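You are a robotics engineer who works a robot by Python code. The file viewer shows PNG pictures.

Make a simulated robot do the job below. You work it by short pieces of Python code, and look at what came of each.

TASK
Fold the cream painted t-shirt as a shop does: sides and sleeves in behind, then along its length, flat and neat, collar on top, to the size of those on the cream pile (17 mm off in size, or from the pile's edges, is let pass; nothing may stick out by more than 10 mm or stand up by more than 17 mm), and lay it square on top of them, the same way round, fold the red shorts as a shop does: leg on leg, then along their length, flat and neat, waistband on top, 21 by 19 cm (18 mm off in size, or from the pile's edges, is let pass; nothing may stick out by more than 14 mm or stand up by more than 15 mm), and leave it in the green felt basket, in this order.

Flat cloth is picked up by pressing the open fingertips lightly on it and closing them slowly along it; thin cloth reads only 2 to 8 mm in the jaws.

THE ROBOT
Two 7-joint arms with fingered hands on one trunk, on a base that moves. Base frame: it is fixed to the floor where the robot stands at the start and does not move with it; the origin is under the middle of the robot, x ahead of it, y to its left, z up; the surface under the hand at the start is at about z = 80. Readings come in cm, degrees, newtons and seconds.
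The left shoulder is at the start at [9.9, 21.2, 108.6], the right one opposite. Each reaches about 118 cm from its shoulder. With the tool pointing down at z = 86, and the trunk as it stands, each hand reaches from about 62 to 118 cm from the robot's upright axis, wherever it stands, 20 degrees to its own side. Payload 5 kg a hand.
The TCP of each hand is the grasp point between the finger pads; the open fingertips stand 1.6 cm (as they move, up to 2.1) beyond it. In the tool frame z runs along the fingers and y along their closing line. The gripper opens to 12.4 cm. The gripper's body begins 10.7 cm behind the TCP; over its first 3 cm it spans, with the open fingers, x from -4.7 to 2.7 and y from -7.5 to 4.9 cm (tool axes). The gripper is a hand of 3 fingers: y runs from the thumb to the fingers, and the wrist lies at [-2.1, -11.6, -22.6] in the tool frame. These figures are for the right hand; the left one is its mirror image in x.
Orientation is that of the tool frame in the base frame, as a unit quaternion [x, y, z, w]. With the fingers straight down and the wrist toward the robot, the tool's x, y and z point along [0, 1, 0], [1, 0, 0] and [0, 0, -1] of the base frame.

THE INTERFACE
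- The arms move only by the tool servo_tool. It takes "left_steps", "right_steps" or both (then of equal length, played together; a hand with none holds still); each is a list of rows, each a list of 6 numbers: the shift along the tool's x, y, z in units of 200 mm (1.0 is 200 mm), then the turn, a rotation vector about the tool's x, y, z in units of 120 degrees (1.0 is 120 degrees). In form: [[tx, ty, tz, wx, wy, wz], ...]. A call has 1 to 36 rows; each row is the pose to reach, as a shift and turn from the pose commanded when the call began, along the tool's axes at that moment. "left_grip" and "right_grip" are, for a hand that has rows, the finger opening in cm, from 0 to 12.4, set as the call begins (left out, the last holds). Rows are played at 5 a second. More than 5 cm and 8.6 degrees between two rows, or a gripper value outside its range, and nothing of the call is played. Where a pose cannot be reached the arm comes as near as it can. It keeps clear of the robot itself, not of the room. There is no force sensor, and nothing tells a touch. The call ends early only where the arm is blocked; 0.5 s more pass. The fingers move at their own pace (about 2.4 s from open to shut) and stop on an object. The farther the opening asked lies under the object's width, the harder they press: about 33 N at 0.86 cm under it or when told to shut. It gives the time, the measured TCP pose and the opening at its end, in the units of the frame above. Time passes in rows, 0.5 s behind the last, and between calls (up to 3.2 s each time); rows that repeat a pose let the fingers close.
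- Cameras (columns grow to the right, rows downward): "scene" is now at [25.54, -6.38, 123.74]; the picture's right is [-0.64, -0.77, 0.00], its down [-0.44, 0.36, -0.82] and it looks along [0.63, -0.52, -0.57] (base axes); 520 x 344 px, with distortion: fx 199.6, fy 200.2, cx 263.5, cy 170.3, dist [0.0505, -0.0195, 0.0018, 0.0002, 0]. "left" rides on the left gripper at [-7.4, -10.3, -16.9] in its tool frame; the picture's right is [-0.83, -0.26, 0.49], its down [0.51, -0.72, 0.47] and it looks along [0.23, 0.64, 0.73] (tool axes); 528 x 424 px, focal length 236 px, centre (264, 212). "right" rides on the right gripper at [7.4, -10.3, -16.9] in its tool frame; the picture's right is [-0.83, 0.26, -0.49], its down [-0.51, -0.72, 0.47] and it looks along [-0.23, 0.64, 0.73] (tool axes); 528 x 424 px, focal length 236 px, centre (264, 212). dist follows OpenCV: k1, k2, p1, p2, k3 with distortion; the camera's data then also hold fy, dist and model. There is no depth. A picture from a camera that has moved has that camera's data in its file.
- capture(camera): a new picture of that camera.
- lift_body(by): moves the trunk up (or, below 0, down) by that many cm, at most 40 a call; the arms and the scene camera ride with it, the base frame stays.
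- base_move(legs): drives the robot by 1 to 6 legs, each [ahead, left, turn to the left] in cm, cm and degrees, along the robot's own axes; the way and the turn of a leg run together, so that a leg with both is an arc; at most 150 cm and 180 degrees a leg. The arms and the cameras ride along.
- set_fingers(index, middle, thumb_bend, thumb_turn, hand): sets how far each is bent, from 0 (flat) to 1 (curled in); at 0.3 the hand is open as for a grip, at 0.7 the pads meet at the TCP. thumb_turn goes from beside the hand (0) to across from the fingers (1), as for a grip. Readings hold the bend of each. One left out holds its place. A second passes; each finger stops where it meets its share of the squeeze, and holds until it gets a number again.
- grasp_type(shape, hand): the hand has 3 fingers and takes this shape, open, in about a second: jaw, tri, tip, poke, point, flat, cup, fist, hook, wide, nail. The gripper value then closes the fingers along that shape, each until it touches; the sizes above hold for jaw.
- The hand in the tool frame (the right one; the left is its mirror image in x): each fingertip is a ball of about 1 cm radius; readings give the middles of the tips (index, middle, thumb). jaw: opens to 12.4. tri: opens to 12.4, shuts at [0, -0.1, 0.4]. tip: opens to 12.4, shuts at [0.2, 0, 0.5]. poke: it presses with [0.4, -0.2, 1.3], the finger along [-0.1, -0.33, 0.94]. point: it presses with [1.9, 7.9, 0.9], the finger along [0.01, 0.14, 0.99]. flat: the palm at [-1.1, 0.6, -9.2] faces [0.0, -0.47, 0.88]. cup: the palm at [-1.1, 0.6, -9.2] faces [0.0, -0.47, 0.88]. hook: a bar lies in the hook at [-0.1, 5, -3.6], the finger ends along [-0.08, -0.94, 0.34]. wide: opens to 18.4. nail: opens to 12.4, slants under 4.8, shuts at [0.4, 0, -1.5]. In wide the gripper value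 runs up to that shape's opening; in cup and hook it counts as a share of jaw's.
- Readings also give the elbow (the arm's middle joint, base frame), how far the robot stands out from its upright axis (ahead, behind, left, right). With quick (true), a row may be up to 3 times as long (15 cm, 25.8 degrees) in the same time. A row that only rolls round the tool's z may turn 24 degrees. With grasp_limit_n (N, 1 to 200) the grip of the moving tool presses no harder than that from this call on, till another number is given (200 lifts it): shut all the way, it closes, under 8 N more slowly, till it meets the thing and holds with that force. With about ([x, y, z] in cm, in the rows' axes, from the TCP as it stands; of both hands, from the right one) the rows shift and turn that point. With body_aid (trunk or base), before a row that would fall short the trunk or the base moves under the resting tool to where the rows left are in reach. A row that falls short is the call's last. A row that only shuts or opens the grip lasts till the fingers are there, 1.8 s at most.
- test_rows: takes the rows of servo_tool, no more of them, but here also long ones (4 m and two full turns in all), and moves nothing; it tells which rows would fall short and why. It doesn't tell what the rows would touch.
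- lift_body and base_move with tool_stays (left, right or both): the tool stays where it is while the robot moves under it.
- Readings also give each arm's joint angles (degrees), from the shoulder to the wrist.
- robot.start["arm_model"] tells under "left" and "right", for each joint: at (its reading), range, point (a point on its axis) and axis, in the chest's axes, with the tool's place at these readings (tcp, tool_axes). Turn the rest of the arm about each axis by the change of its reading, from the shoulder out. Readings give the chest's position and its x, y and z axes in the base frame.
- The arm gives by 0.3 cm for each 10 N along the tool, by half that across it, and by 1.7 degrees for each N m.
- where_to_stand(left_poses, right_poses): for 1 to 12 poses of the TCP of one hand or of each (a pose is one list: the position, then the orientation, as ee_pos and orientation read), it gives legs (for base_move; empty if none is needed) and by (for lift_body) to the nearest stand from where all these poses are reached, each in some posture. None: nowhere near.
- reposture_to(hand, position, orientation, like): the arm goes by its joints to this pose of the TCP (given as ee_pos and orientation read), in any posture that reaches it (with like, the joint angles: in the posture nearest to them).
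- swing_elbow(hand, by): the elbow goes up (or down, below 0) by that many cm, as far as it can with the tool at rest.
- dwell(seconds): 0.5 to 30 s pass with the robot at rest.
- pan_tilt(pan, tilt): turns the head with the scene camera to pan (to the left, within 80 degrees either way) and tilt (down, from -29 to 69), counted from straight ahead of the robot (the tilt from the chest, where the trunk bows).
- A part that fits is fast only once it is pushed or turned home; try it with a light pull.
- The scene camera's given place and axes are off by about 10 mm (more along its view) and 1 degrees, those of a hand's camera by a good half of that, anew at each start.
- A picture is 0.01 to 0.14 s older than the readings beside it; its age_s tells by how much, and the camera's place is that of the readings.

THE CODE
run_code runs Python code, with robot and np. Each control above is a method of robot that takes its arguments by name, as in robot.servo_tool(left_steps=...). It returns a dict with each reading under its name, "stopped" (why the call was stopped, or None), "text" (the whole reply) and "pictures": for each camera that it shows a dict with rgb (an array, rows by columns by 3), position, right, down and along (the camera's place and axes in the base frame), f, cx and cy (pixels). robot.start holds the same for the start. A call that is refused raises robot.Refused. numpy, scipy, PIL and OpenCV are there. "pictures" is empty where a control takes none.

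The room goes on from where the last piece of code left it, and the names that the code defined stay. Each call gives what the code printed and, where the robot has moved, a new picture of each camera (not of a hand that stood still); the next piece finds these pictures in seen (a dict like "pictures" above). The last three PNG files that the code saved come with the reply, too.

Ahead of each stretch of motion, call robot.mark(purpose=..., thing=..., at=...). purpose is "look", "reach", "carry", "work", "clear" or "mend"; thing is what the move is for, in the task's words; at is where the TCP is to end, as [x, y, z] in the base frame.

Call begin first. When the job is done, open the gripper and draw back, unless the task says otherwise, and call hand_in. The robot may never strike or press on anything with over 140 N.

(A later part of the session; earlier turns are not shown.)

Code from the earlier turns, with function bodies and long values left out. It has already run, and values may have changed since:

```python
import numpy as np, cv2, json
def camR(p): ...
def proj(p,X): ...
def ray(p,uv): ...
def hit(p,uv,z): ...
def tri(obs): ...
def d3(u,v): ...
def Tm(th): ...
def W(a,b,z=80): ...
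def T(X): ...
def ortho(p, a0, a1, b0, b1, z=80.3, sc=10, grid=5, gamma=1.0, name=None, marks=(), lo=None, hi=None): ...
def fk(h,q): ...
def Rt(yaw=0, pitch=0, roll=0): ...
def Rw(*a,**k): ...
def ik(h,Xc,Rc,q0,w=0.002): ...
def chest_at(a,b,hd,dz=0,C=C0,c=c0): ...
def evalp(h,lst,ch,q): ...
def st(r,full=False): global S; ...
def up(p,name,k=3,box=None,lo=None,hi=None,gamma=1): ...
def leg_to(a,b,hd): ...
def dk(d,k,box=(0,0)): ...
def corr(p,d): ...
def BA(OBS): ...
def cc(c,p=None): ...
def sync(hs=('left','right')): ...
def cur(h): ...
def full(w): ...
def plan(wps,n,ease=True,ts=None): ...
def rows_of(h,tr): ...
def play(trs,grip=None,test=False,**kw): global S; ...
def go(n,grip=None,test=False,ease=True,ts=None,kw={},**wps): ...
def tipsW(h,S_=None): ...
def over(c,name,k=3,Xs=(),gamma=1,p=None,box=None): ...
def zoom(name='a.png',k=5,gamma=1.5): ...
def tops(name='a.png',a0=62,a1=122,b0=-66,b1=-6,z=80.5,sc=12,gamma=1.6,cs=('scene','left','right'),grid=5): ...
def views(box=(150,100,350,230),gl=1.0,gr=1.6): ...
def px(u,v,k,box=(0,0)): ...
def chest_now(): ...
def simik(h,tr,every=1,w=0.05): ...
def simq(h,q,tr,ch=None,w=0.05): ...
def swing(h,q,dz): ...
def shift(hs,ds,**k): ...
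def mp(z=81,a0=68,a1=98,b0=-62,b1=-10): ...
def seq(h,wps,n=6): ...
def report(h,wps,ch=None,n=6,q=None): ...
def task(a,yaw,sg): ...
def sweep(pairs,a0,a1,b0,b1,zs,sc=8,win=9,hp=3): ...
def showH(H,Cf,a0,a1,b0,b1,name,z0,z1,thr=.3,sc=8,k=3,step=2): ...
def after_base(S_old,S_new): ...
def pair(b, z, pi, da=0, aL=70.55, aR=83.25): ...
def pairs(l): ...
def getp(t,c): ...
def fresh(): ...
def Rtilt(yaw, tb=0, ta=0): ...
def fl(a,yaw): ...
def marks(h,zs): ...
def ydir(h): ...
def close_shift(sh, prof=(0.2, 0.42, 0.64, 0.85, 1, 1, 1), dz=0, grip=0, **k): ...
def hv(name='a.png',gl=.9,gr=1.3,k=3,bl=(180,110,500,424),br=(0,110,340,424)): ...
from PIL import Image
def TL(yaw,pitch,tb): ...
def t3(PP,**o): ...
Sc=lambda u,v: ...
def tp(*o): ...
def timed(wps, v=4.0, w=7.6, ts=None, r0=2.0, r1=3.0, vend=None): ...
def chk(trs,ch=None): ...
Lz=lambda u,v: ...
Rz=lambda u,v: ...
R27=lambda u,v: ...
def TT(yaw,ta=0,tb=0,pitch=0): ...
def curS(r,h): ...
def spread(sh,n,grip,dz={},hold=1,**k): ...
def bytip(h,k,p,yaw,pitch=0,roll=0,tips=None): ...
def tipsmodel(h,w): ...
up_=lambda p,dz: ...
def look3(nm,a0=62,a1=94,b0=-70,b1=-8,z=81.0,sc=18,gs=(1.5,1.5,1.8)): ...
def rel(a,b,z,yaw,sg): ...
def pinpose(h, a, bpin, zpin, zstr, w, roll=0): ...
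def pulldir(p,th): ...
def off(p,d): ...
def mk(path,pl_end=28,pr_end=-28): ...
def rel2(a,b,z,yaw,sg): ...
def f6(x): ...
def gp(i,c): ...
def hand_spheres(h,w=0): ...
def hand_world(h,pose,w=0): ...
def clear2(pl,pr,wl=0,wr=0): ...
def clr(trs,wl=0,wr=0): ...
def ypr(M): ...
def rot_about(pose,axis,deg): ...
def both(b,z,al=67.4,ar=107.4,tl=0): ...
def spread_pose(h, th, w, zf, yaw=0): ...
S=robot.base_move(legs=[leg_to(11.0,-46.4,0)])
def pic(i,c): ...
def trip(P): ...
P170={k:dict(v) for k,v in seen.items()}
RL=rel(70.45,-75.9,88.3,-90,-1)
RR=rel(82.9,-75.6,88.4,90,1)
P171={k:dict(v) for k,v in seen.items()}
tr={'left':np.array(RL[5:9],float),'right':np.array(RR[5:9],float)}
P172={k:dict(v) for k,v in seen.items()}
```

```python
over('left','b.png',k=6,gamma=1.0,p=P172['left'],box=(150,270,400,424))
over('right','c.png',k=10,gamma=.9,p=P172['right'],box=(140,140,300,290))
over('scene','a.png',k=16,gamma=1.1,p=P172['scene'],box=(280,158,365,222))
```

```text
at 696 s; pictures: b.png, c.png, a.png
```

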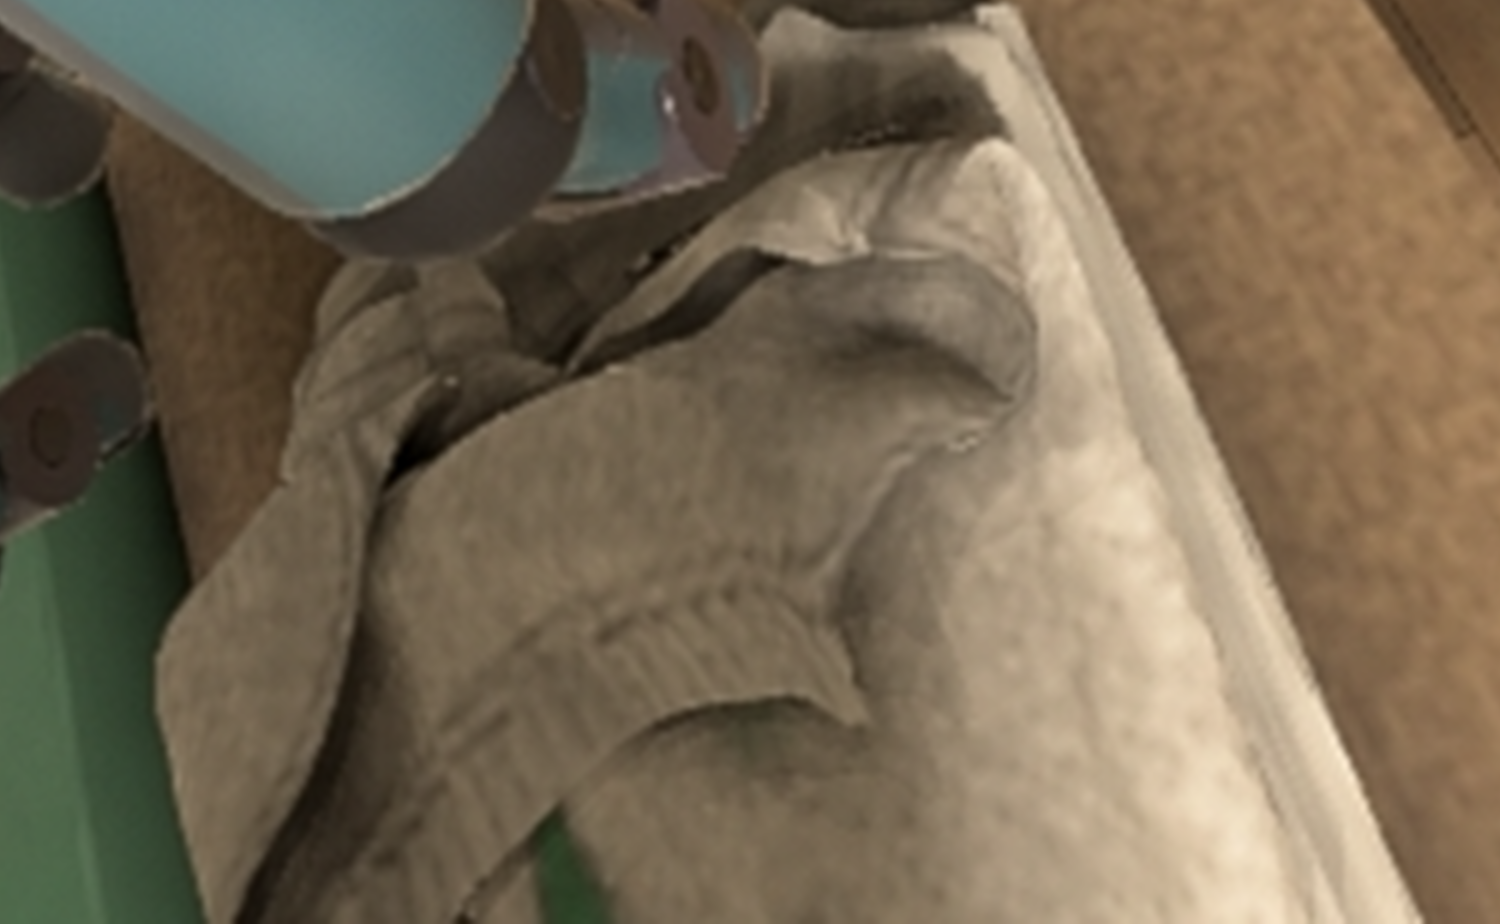

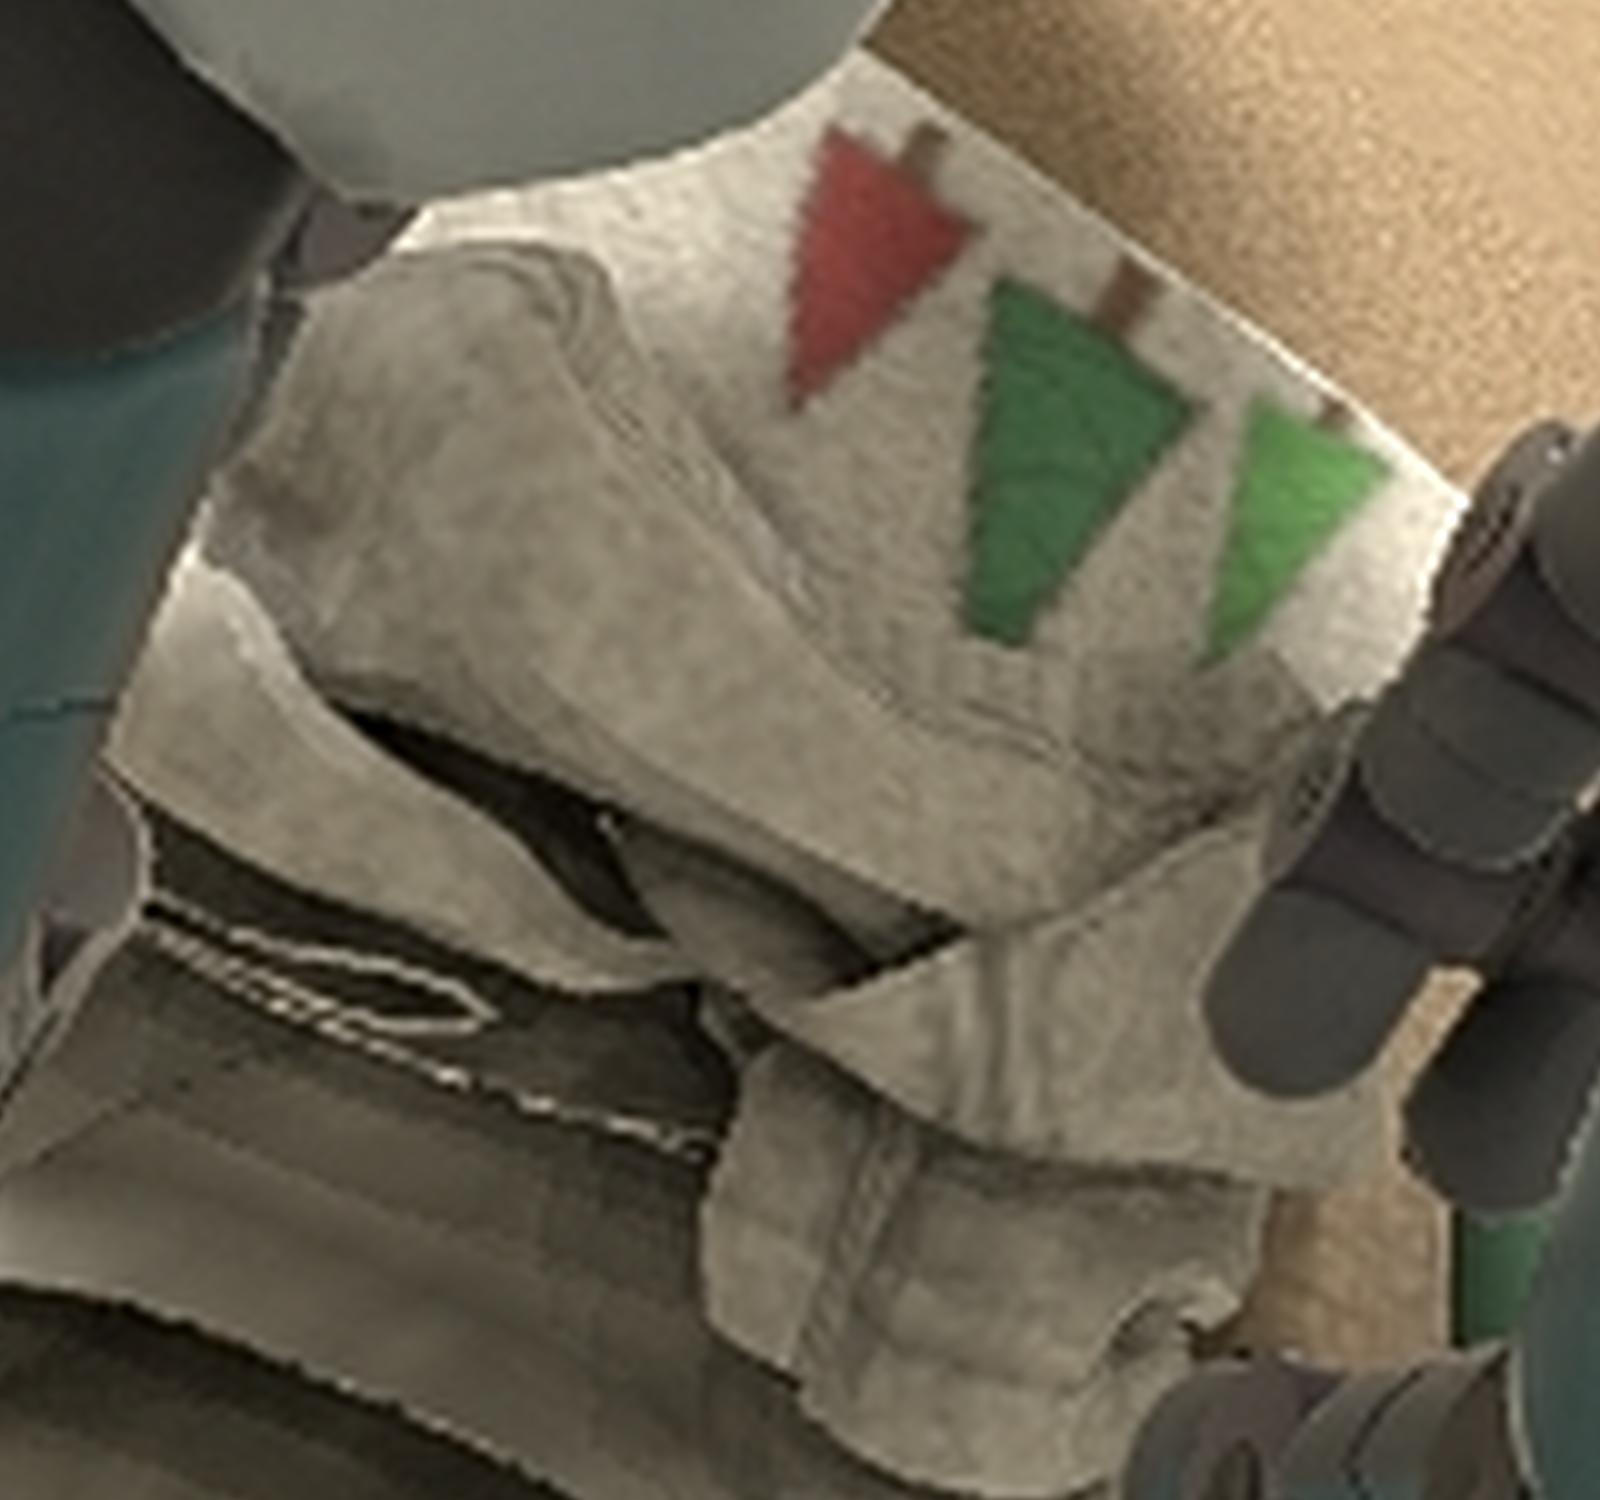

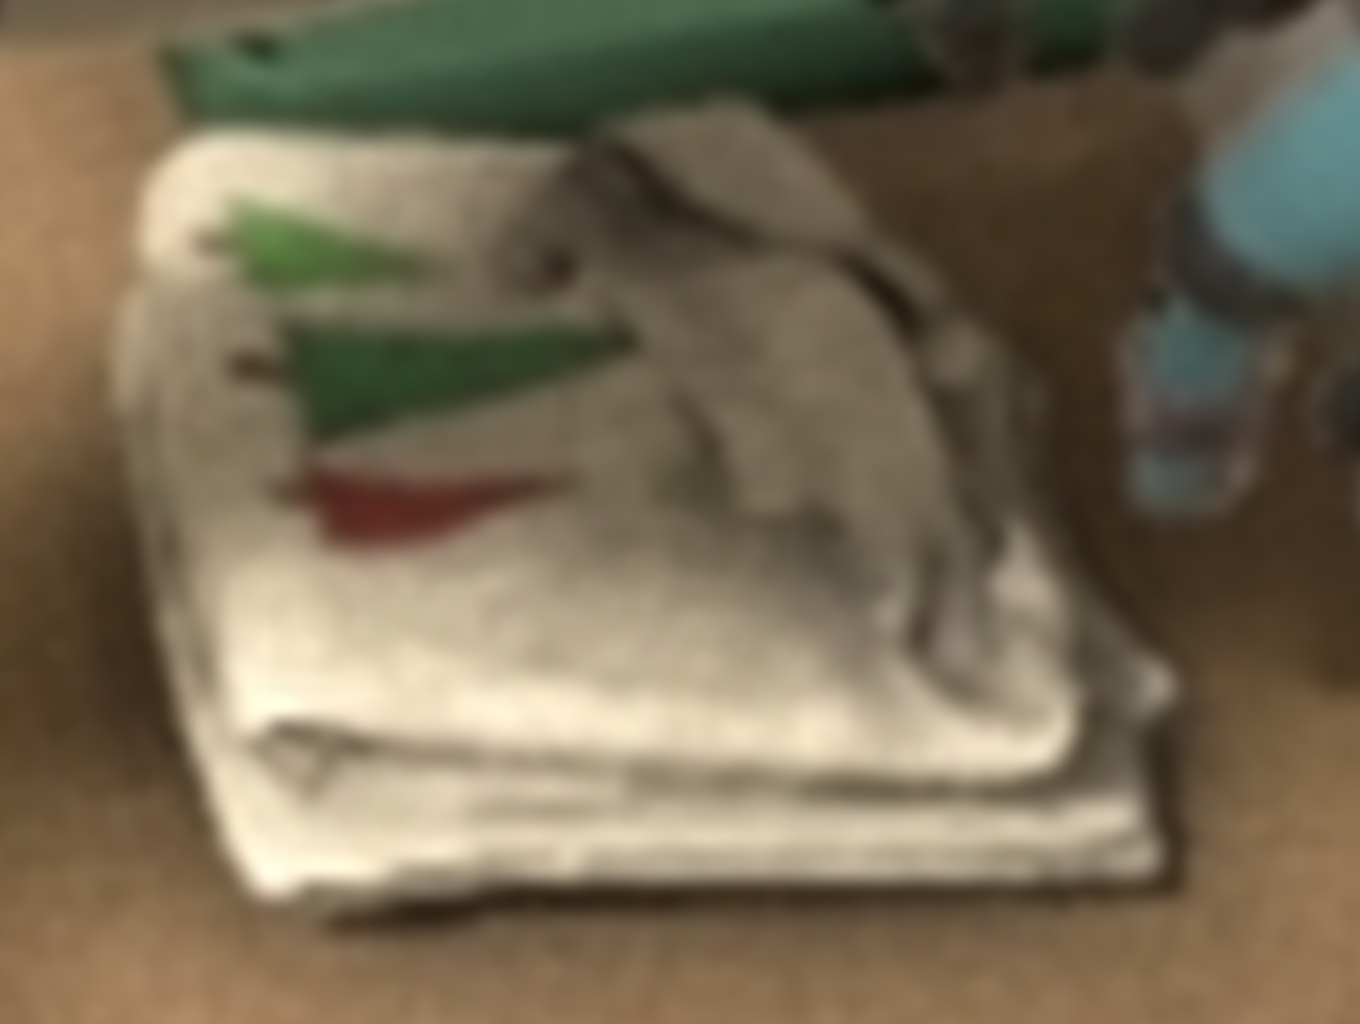

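```python
bs=(280,158); br=(140,140); bl=(150,270)
for nm,s,rr in (('redtip',(580,478),(795,412)),('redbase n',(330,545),(828,125)),('redbase f',(305,470),(985,225)),('grn n',(315,440),(995,280)),('grn f',(288,320),(1207,405)),('lg tip',(425,265),(1205,665)),('lg f',(235,200),(1392,465))):
    print(nm,tp((P172,'scene',px(*s,16,bs)),(P172,'right',px(*rr,10,br))))
print('collar tip n',tp((P172,'scene',px(755,512,16,bs)),(P172,'left',px(865,720,6,bl))))
print('shoulder n',tp((P172,'scene',px(1070,735,16,bs)),(P172,'left',px(1000,145,6,bl))))
print('flap cross',tp((P172,'right',px(960,935,10,br)),(P172,'left',px(385,485,6,bl))))
print('sleeve cross',tp((P172,'right',px(690,965,10,br)),(P172,'left',px(568,372,6,bl))))
print('neck side',tp((P172,'right',px(560,290,10,br)),(P172,'left',px(815,595,6,bl))))
cams=[cc(c,P172[c]) for c in ('left','right')]
H,Cf=sweep(cams,66,88,-84,-66,np.arange(85,93.01,.15),sc=8,win=9,hp=4)
showH(H,Cf,66,88,-84,-66,'c.png',85,92,thr=.25,sc=8,k=6,step=1.)
```

```text
redtip ([75.42, -69.65, 87.67], [[-0.1, -0.2], [-0.6, 0.0]])
redbase n ([73.82, -63.75, 87.78], [[0.0, 0.1], [0.2, -0.0]])
redbase f ([76.35, -63.67, 87.56], [[-0.3, -0.5], [-1.4, 0.1]])
grn n ([77.08, -64.18, 87.34], [[0.0, 0.1], [0.2, -0.0]])
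grn f ([80.72, -64.27, 87.46], [[-0.1, -0.3], [-0.7, 0.1]])
lg tip ([82.57, -68.2, 86.57], [[0.2, 0.5], [1.4, -0.2]])
lg f ([83.87, -63.62, 88.06], [[0.0, 0.1], [0.2, -0.0]])
collar tip n ([72.04, -71.72, 90.69], [[-0.3, -0.4], [1.5, -2.0]])
shoulder n ([68.12, -77.75, 87.63], [[-0.5, -0.2], [0.4, -1.6]])
flap cross ([79.97, -76.9, 88.78], [[0.8, -0.2], [0.7, -0.7]])
sleeve cross ([77.5, -77.58, 86.64], [[-1.0, 0.1], [-0.8, 0.8]])
neck side ([72.51, -73.03, 90.38], [[-0.5, 0.0], [-0.5, 0.6]])
at 696 s; pictures: c.png
```

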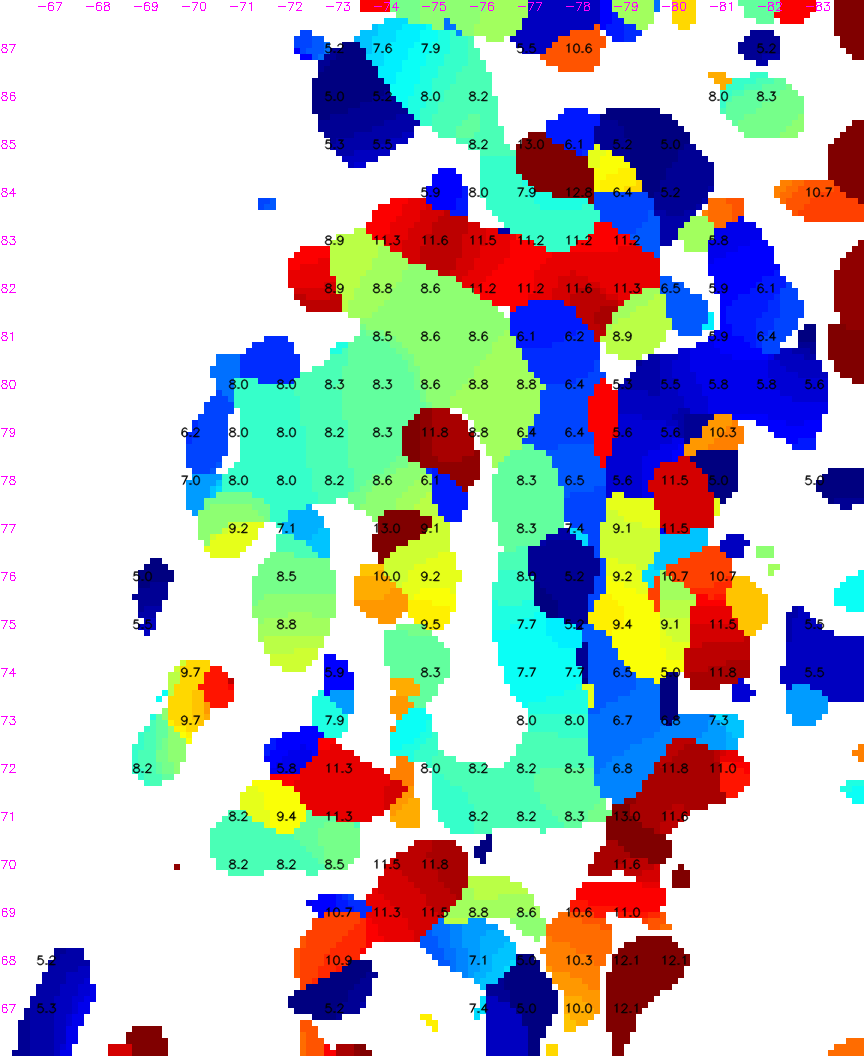

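```python
print('collar tip f',tp((P172,'scene',px(497,235,16,bs)),(P172,'right',px(1272,650,10,br))))
tl=tipsmodel('left',7); trr=tipsmodel('right',7)
pL=lambda a,b,z,p=8: bytip('left','t',(a,b,z),-90,p,0,tips=tl)
pR=lambda a,b,z,p=-8: bytip('right','f',(a,b,z),90,p,0,tips=trr)
robot.mark(purpose="mend",thing="cream painted t-shirt",at=[float(x) for x in W(*pL(72.2,-78.5,89.8)[:3])])
wl=[(70.9,-79.5,94.8,-90,-2,0),pL(71.8,-70.0,94.2,5),pL(72.1,-68.0,92.0),pL(72.2,-68.3,89.9)]
wr=[(83.2,-79.3,94.6,90,2,0),pR(84.0,-69.0,93.3,-5),pR(84.3,-66.6,91.0),pR(84.3,-66.9,88.7)]
tr=timed({'left':wl,'right':wr},v=1.8,vend=.6)
print(np.round(wl[-1],1),np.round(wr[-1],1)); chk(tr); clr(tr,7,7)
```

```text
collar tip f ([82.49, -69.47, 88.2], [[-0.2, -0.6], [-1.7, 0.2]])
[ 72.2 -72.8  90.9 -90.    8.    0. ] [ 83.9 -71.3  89.8  90.   -8.    0. ]
left 12 rows; maxstep 3.0 |q6|min 51.0 err 0.0 marg 22.0 end [ 88.  15. -80.  94.  79. -51. -18.] elb [ 61. -16. 110.]
right 12 rows; maxstep 4.0 |q6|min 76.0 err 0.0 marg 36.0 end [ 83.  49. -64.  88.  95. -76. -59.] elb [  48. -102.  113.]
hand clearance 3.0
at 696 s; pictures: none, as the robot has not moved
```

```python
wl=[(70.8,-79.5,94.8,-90,-2,0),pL(71.6,-70.0,94.2,7),pL(71.9,-68.0,92.0,11),pL(71.9,-68.3,89.9,12)]
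wr=[(83.2,-79.3,94.6,90,2,0),pR(84.0,-69.0,93.3,-8),pR(84.2,-66.6,91.0,-13),pR(84.2,-66.9,88.7,-14)]
tr=timed({'left':wl,'right':wr},v=1.8,vend=.6); chk(tr); clr(tr,7,7)
r=play(tr,grip=7)
fresh(); P173={k:dict(v) for k,v in seen.items()}
over('left','b.png',k=5,gamma=1.0,p=P173['left'],box=(60,150,400,424))
over('right','c.png',k=5,gamma=.9,p=P173['right'],box=(30,130,360,424))
over('scene','a.png',k=14,gamma=1.1,p=P173['scene'],box=(270,150,375,222))
for h in ('left','right'): print(h,np.round([T(x) for x in tipsW(h)],1).tolist())
```

```text
left 12 rows; maxstep 3.0 |q6|min 48.0 err 0.0 marg 22.0 end [ 87.  16. -79.  95.  80. -48. -20.] elb [ 60. -15. 108.]
right 12 rows; maxstep 4.0 |q6|min 79.0 err 0.0 marg 35.0 end [ 85.  48. -66.  89.  91. -79. -54.] elb [  49. -101.  114.]
hand clearance 2.9
t 698.3 stopped None wall 14s ["left joints allow a turn about the tool's z of", "right joints allow a turn about the tool's z of"]
  left [ 72.03 -72.69  91.14] err [ 0.13 -0.01 -0.05] rot [0.1 0.1 0.1] w 6.76 tipz [91.5  91.53 89.81] tips [[-0.82, 4.38, 0.56], [1.67, 4.39, 0.53], [0.02, -4.6, 0.39]] elb [ 60. -15. 108.] q [ 86.  16. -79.  96.  80. -48. -20.]
  right [ 83.83 -71.22  90.26] err [-0.01 -0.07  0.01] rot [ 0.2 -0.  -0.1] w 6.77 tipz [88.69 88.66 91.16] tips [[0.77, 4.43, 0.5], [-1.56, 4.43, 0.53], [0.02, -4.62, 0.24]] elb [  49. -101.  114.] q [ 86.  48. -66.  90.  91. -79. -54.]
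left [[71.2, -77.1, 91.5], [73.7, -77.1, 91.5], [72.1, -68.3, 89.8]]
right [[83.1, -67.0, 88.7], [85.4, -67.1, 88.7], [83.8, -75.8, 91.2]]
at 698 s; pictures: scene, right, left, b.png, c.png, a.png
```

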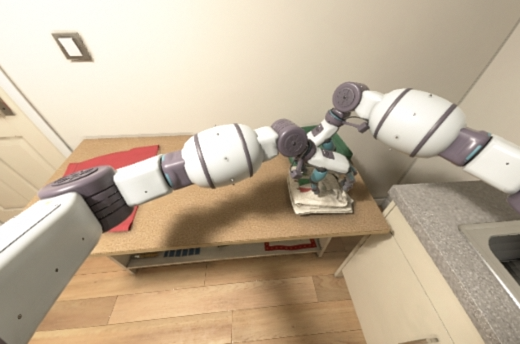

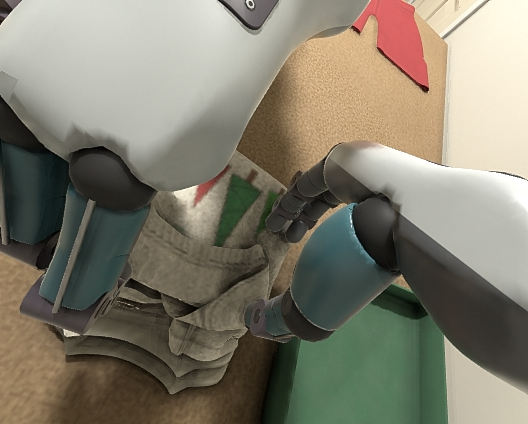

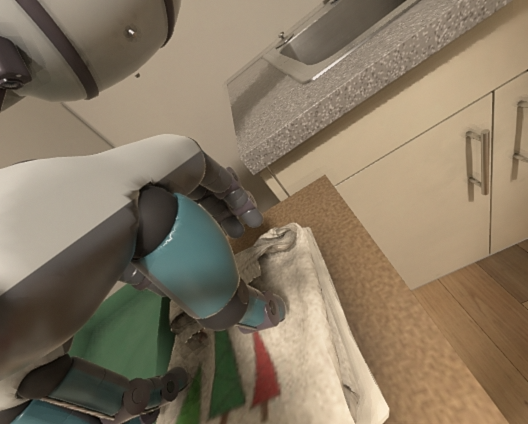

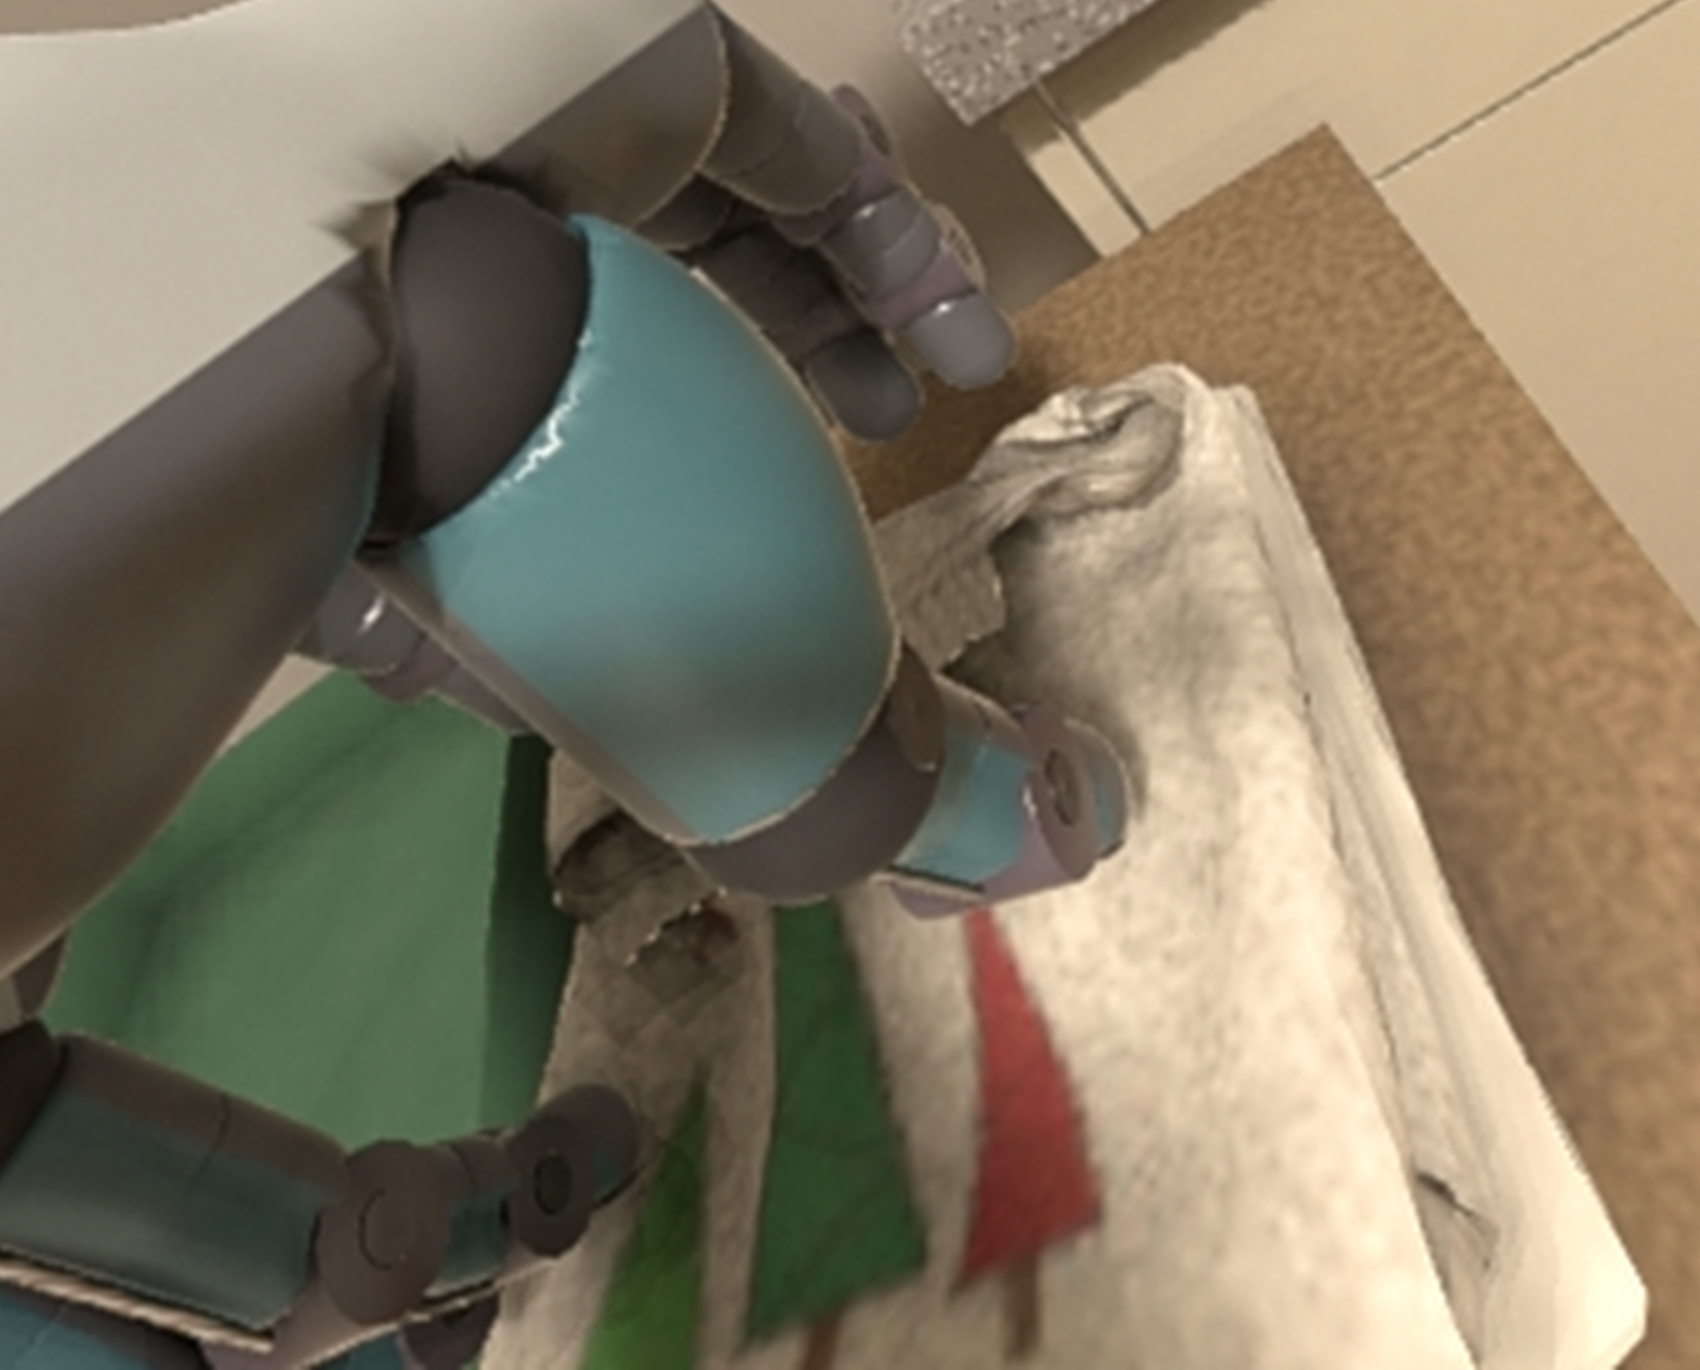

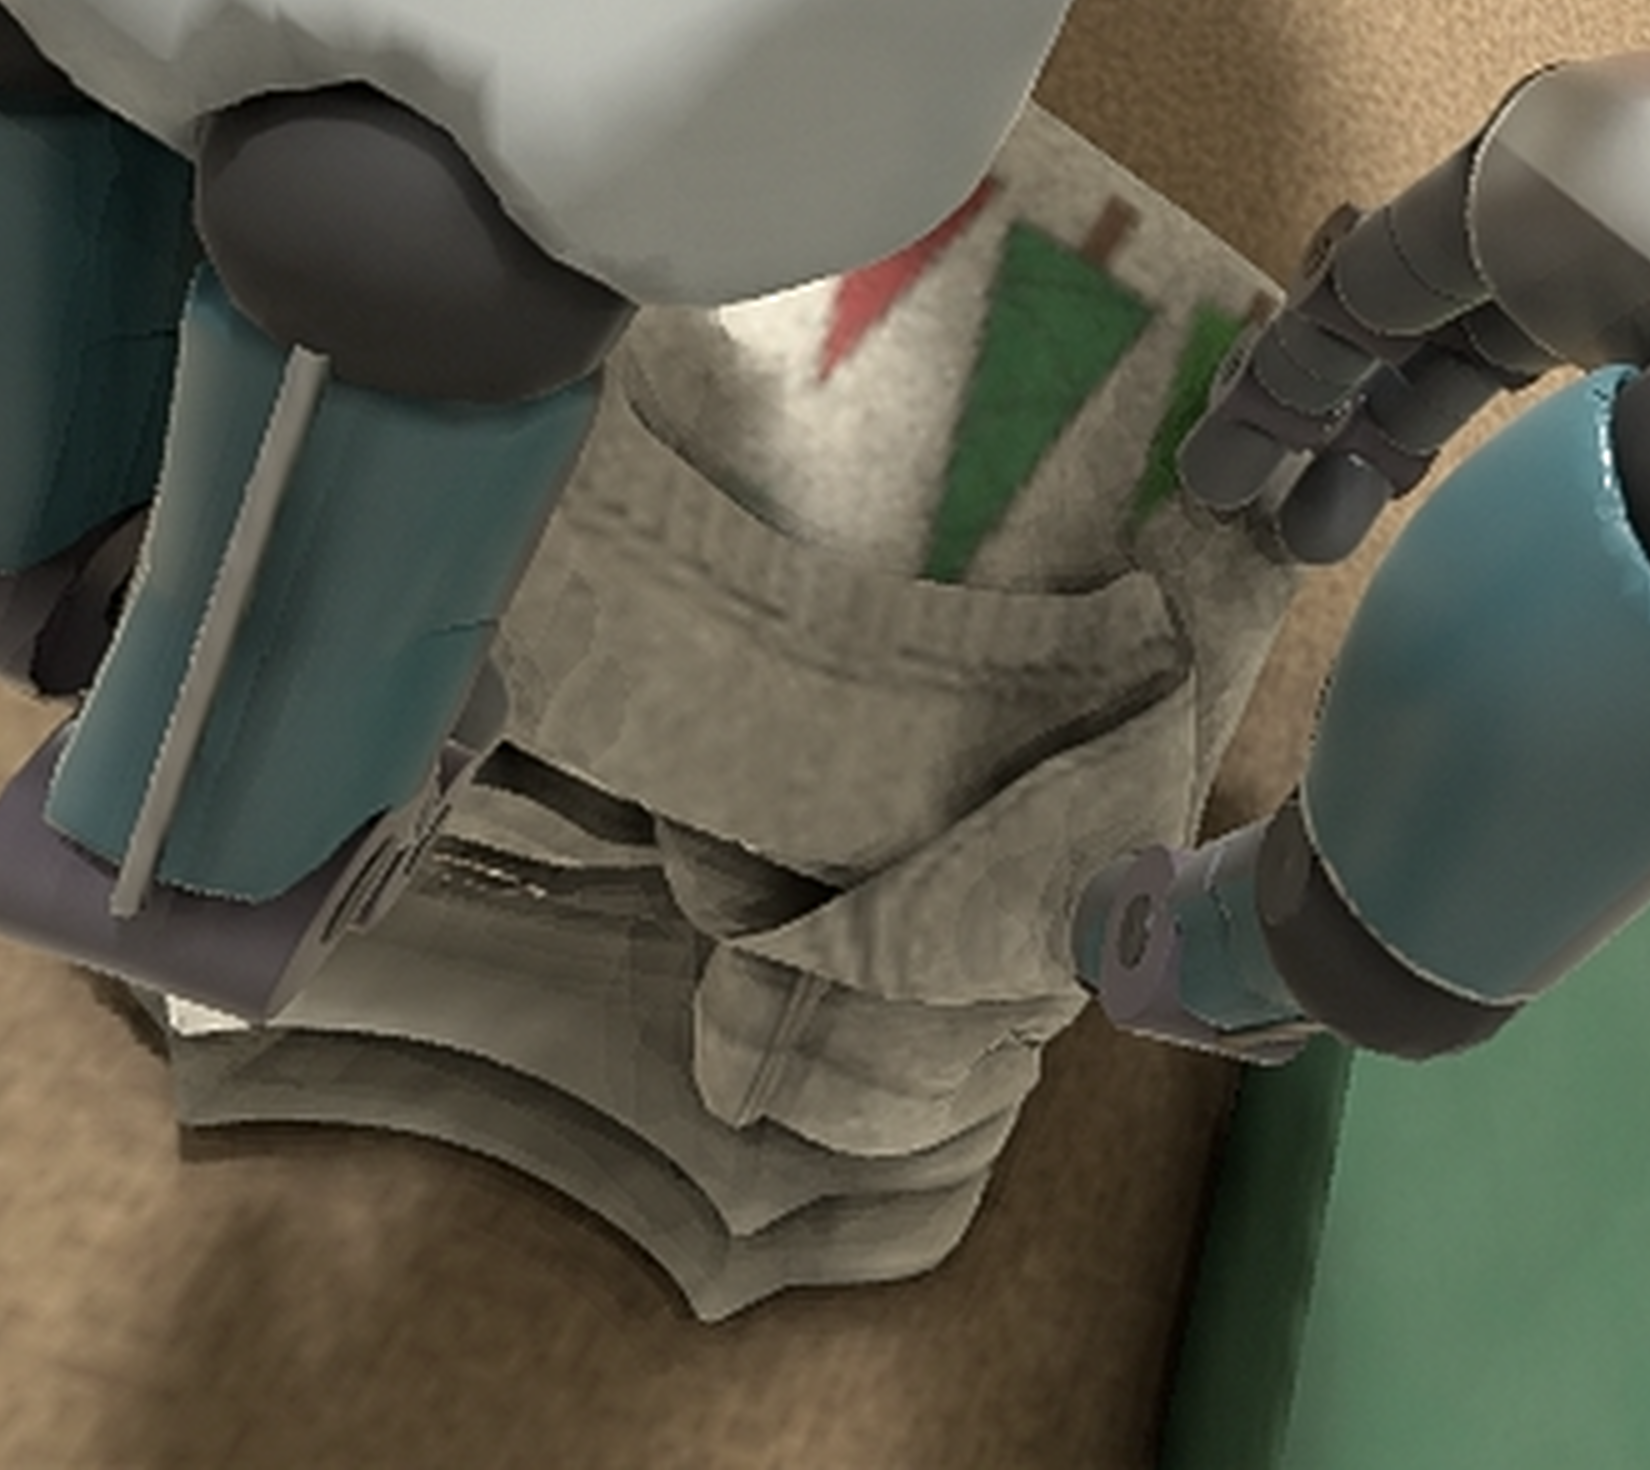

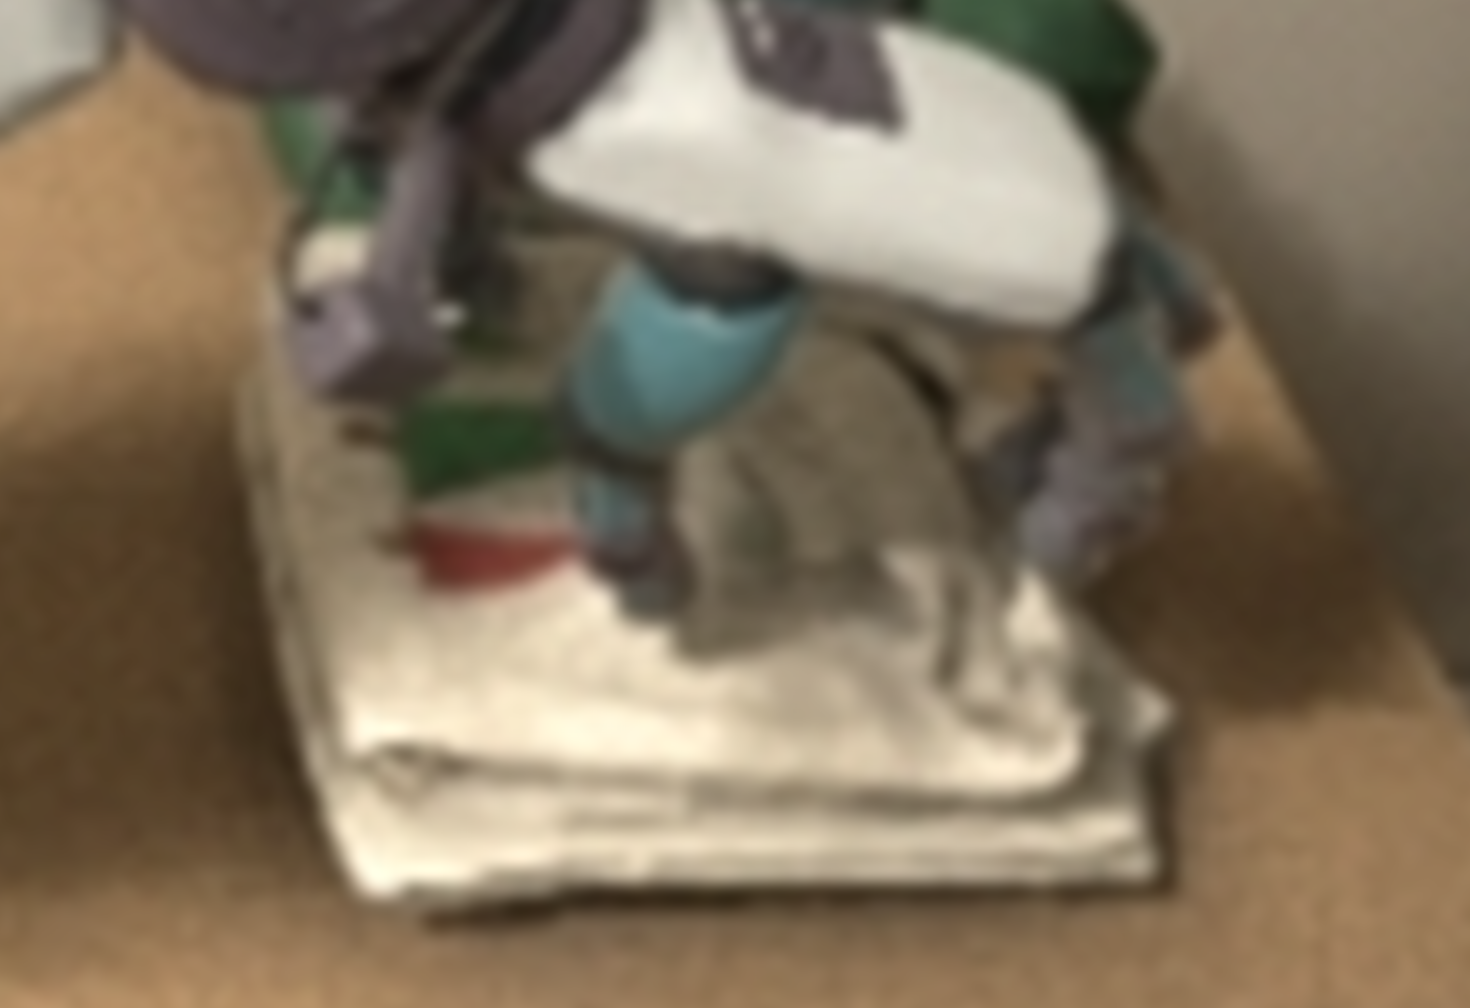

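```python
print('near',tp((P172,'left',px(865,720,6,bl)),(P173,'left',px(1002,622,5,(60,150)))))
print('far',tp((P172,'right',px(1272,650,10,br)),(P173,'right',px(1147,572,5,(30,130))),(P173,'left',px(628,962,5,(60,150)))))
print('far sh',tp((P173,'right',px(1192,665,5,(30,130))),(P173,'left',px(556,900,5,(60,150)))))
print('lg tip',tp((P173,'right',px(1133,522,5,(30,130))),(P173,'left',px(700,1070,5,(60,150)))))
cams=[cc('right',P173['right']),cc('right',P172['right']),cc('left',P173['left'])]
H,Cf=sweep(cams[:2],70,88,-82,-62,np.arange(85,92.01,.12),sc=8,win=9,hp=3)
showH(H,Cf,70,88,-82,-62,'c.png',85,92,thr=.3,sc=8,k=6,step=1.)
```

```text
near ([72.44, -71.6, 90.09], [[0.3, -0.2], [-0.4, 0.1]])
far ([82.45, -69.94, 88.71], [[-0.6, 0.1], [0.1, -0.1], [-0.8, 0.2]])
far sh ([83.68, -71.38, 89.53], [[-0.2, 0.0], [-0.2, 0.1]])
lg tip ([82.33, -68.45, 86.7], [[-0.3, 0.1], [-0.3, 0.2]])
at 698 s; pictures: c.png
```

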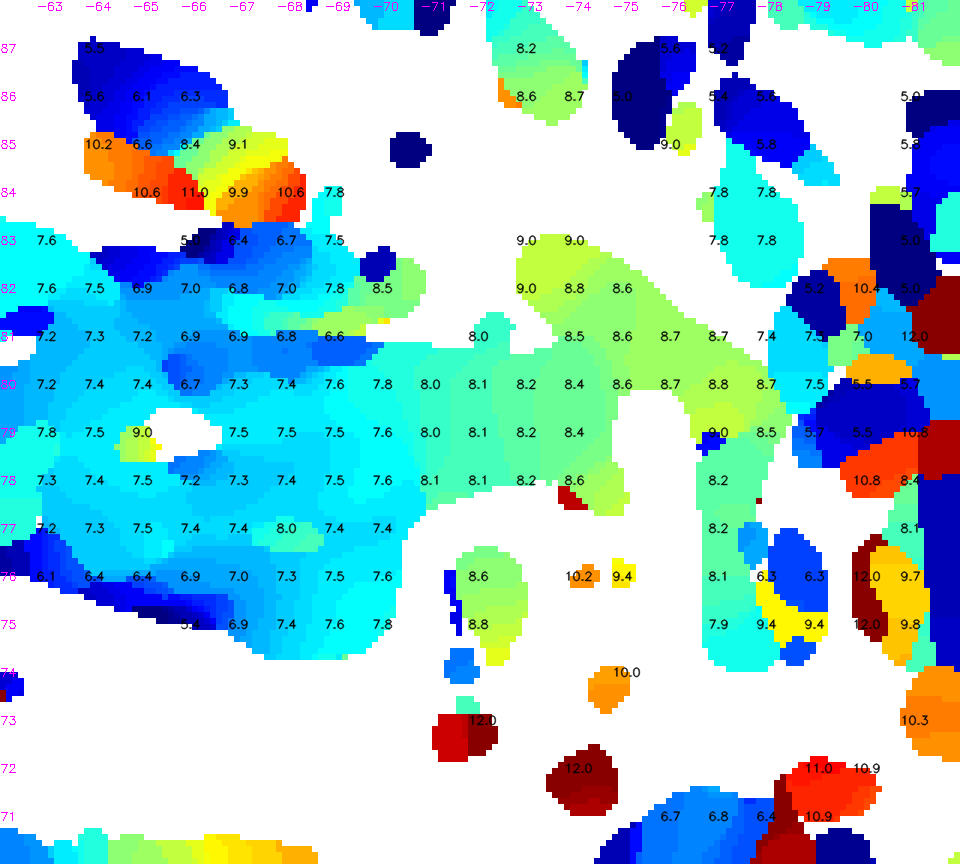

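```python
tl=S['left_fingertips']; trr=S['right_fingertips']
wl=[pL(72.1,-69.3,89.4,12),pL(72.2,-71.5,89.3,12),pL(72.2,-73.3,89.7,12),pL(72.2,-75.0,90.2,12)]
wr=[pR(84.1,-68.0,88.15,-14),pR(84.1,-70.3,88.0,-14),pR(84.1,-72.2,88.7,-14),pR(84.1,-74.0,89.7,-14)]
tr=timed({'left':wl,'right':wr},v=.9,r0=1.5,r1=1.0); clr(tr,7,7)
r=play(tr)
fresh(); P174={k:dict(v) for k,v in seen.items()}
over('left','b.png',k=5,gamma=1.0,p=P174['left'],box=(60,150,400,424))
over('right','c.png',k=5,gamma=.9,p=P174['right'],box=(30,130,360,424))
over('scene','a.png',k=14,gamma=1.1,p=P174['scene'],box=(270,150,375,222))
```

```text
hand clearance 2.8
t 700.7 stopped None wall 49s ["left joints allow a turn about the tool's z of", "right joints allow a turn about the tool's z of"]
  left [ 72.18 -79.43  91.56] err [-0.   -0.01  0.02] rot [ 0.1  0.1 -0.1] w 6.76 tipz [91.92 91.95 90.23] tips [[-0.82, 4.38, 0.56], [1.67, 4.39, 0.53], [0.02, -4.6, 0.39]] elb [ 61. -21. 109.] q [ 87.   9. -80.  89.  78. -48. -18.]
  right [ 83.69 -78.27  91.32] err [-0.01 -0.1   0.05] rot [ 0.1 -0.  -0.1] w 6.77 tipz [89.76 89.73 92.21] tips [[0.77, 4.43, 0.5], [-1.56, 4.43, 0.53], [0.02, -4.62, 0.24]] elb [  46. -104.  116.] q [ 85.  53. -64.  87.  93. -81. -60.]
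at 701 s; pictures: scene, right, left, b.png, c.png, a.png
```

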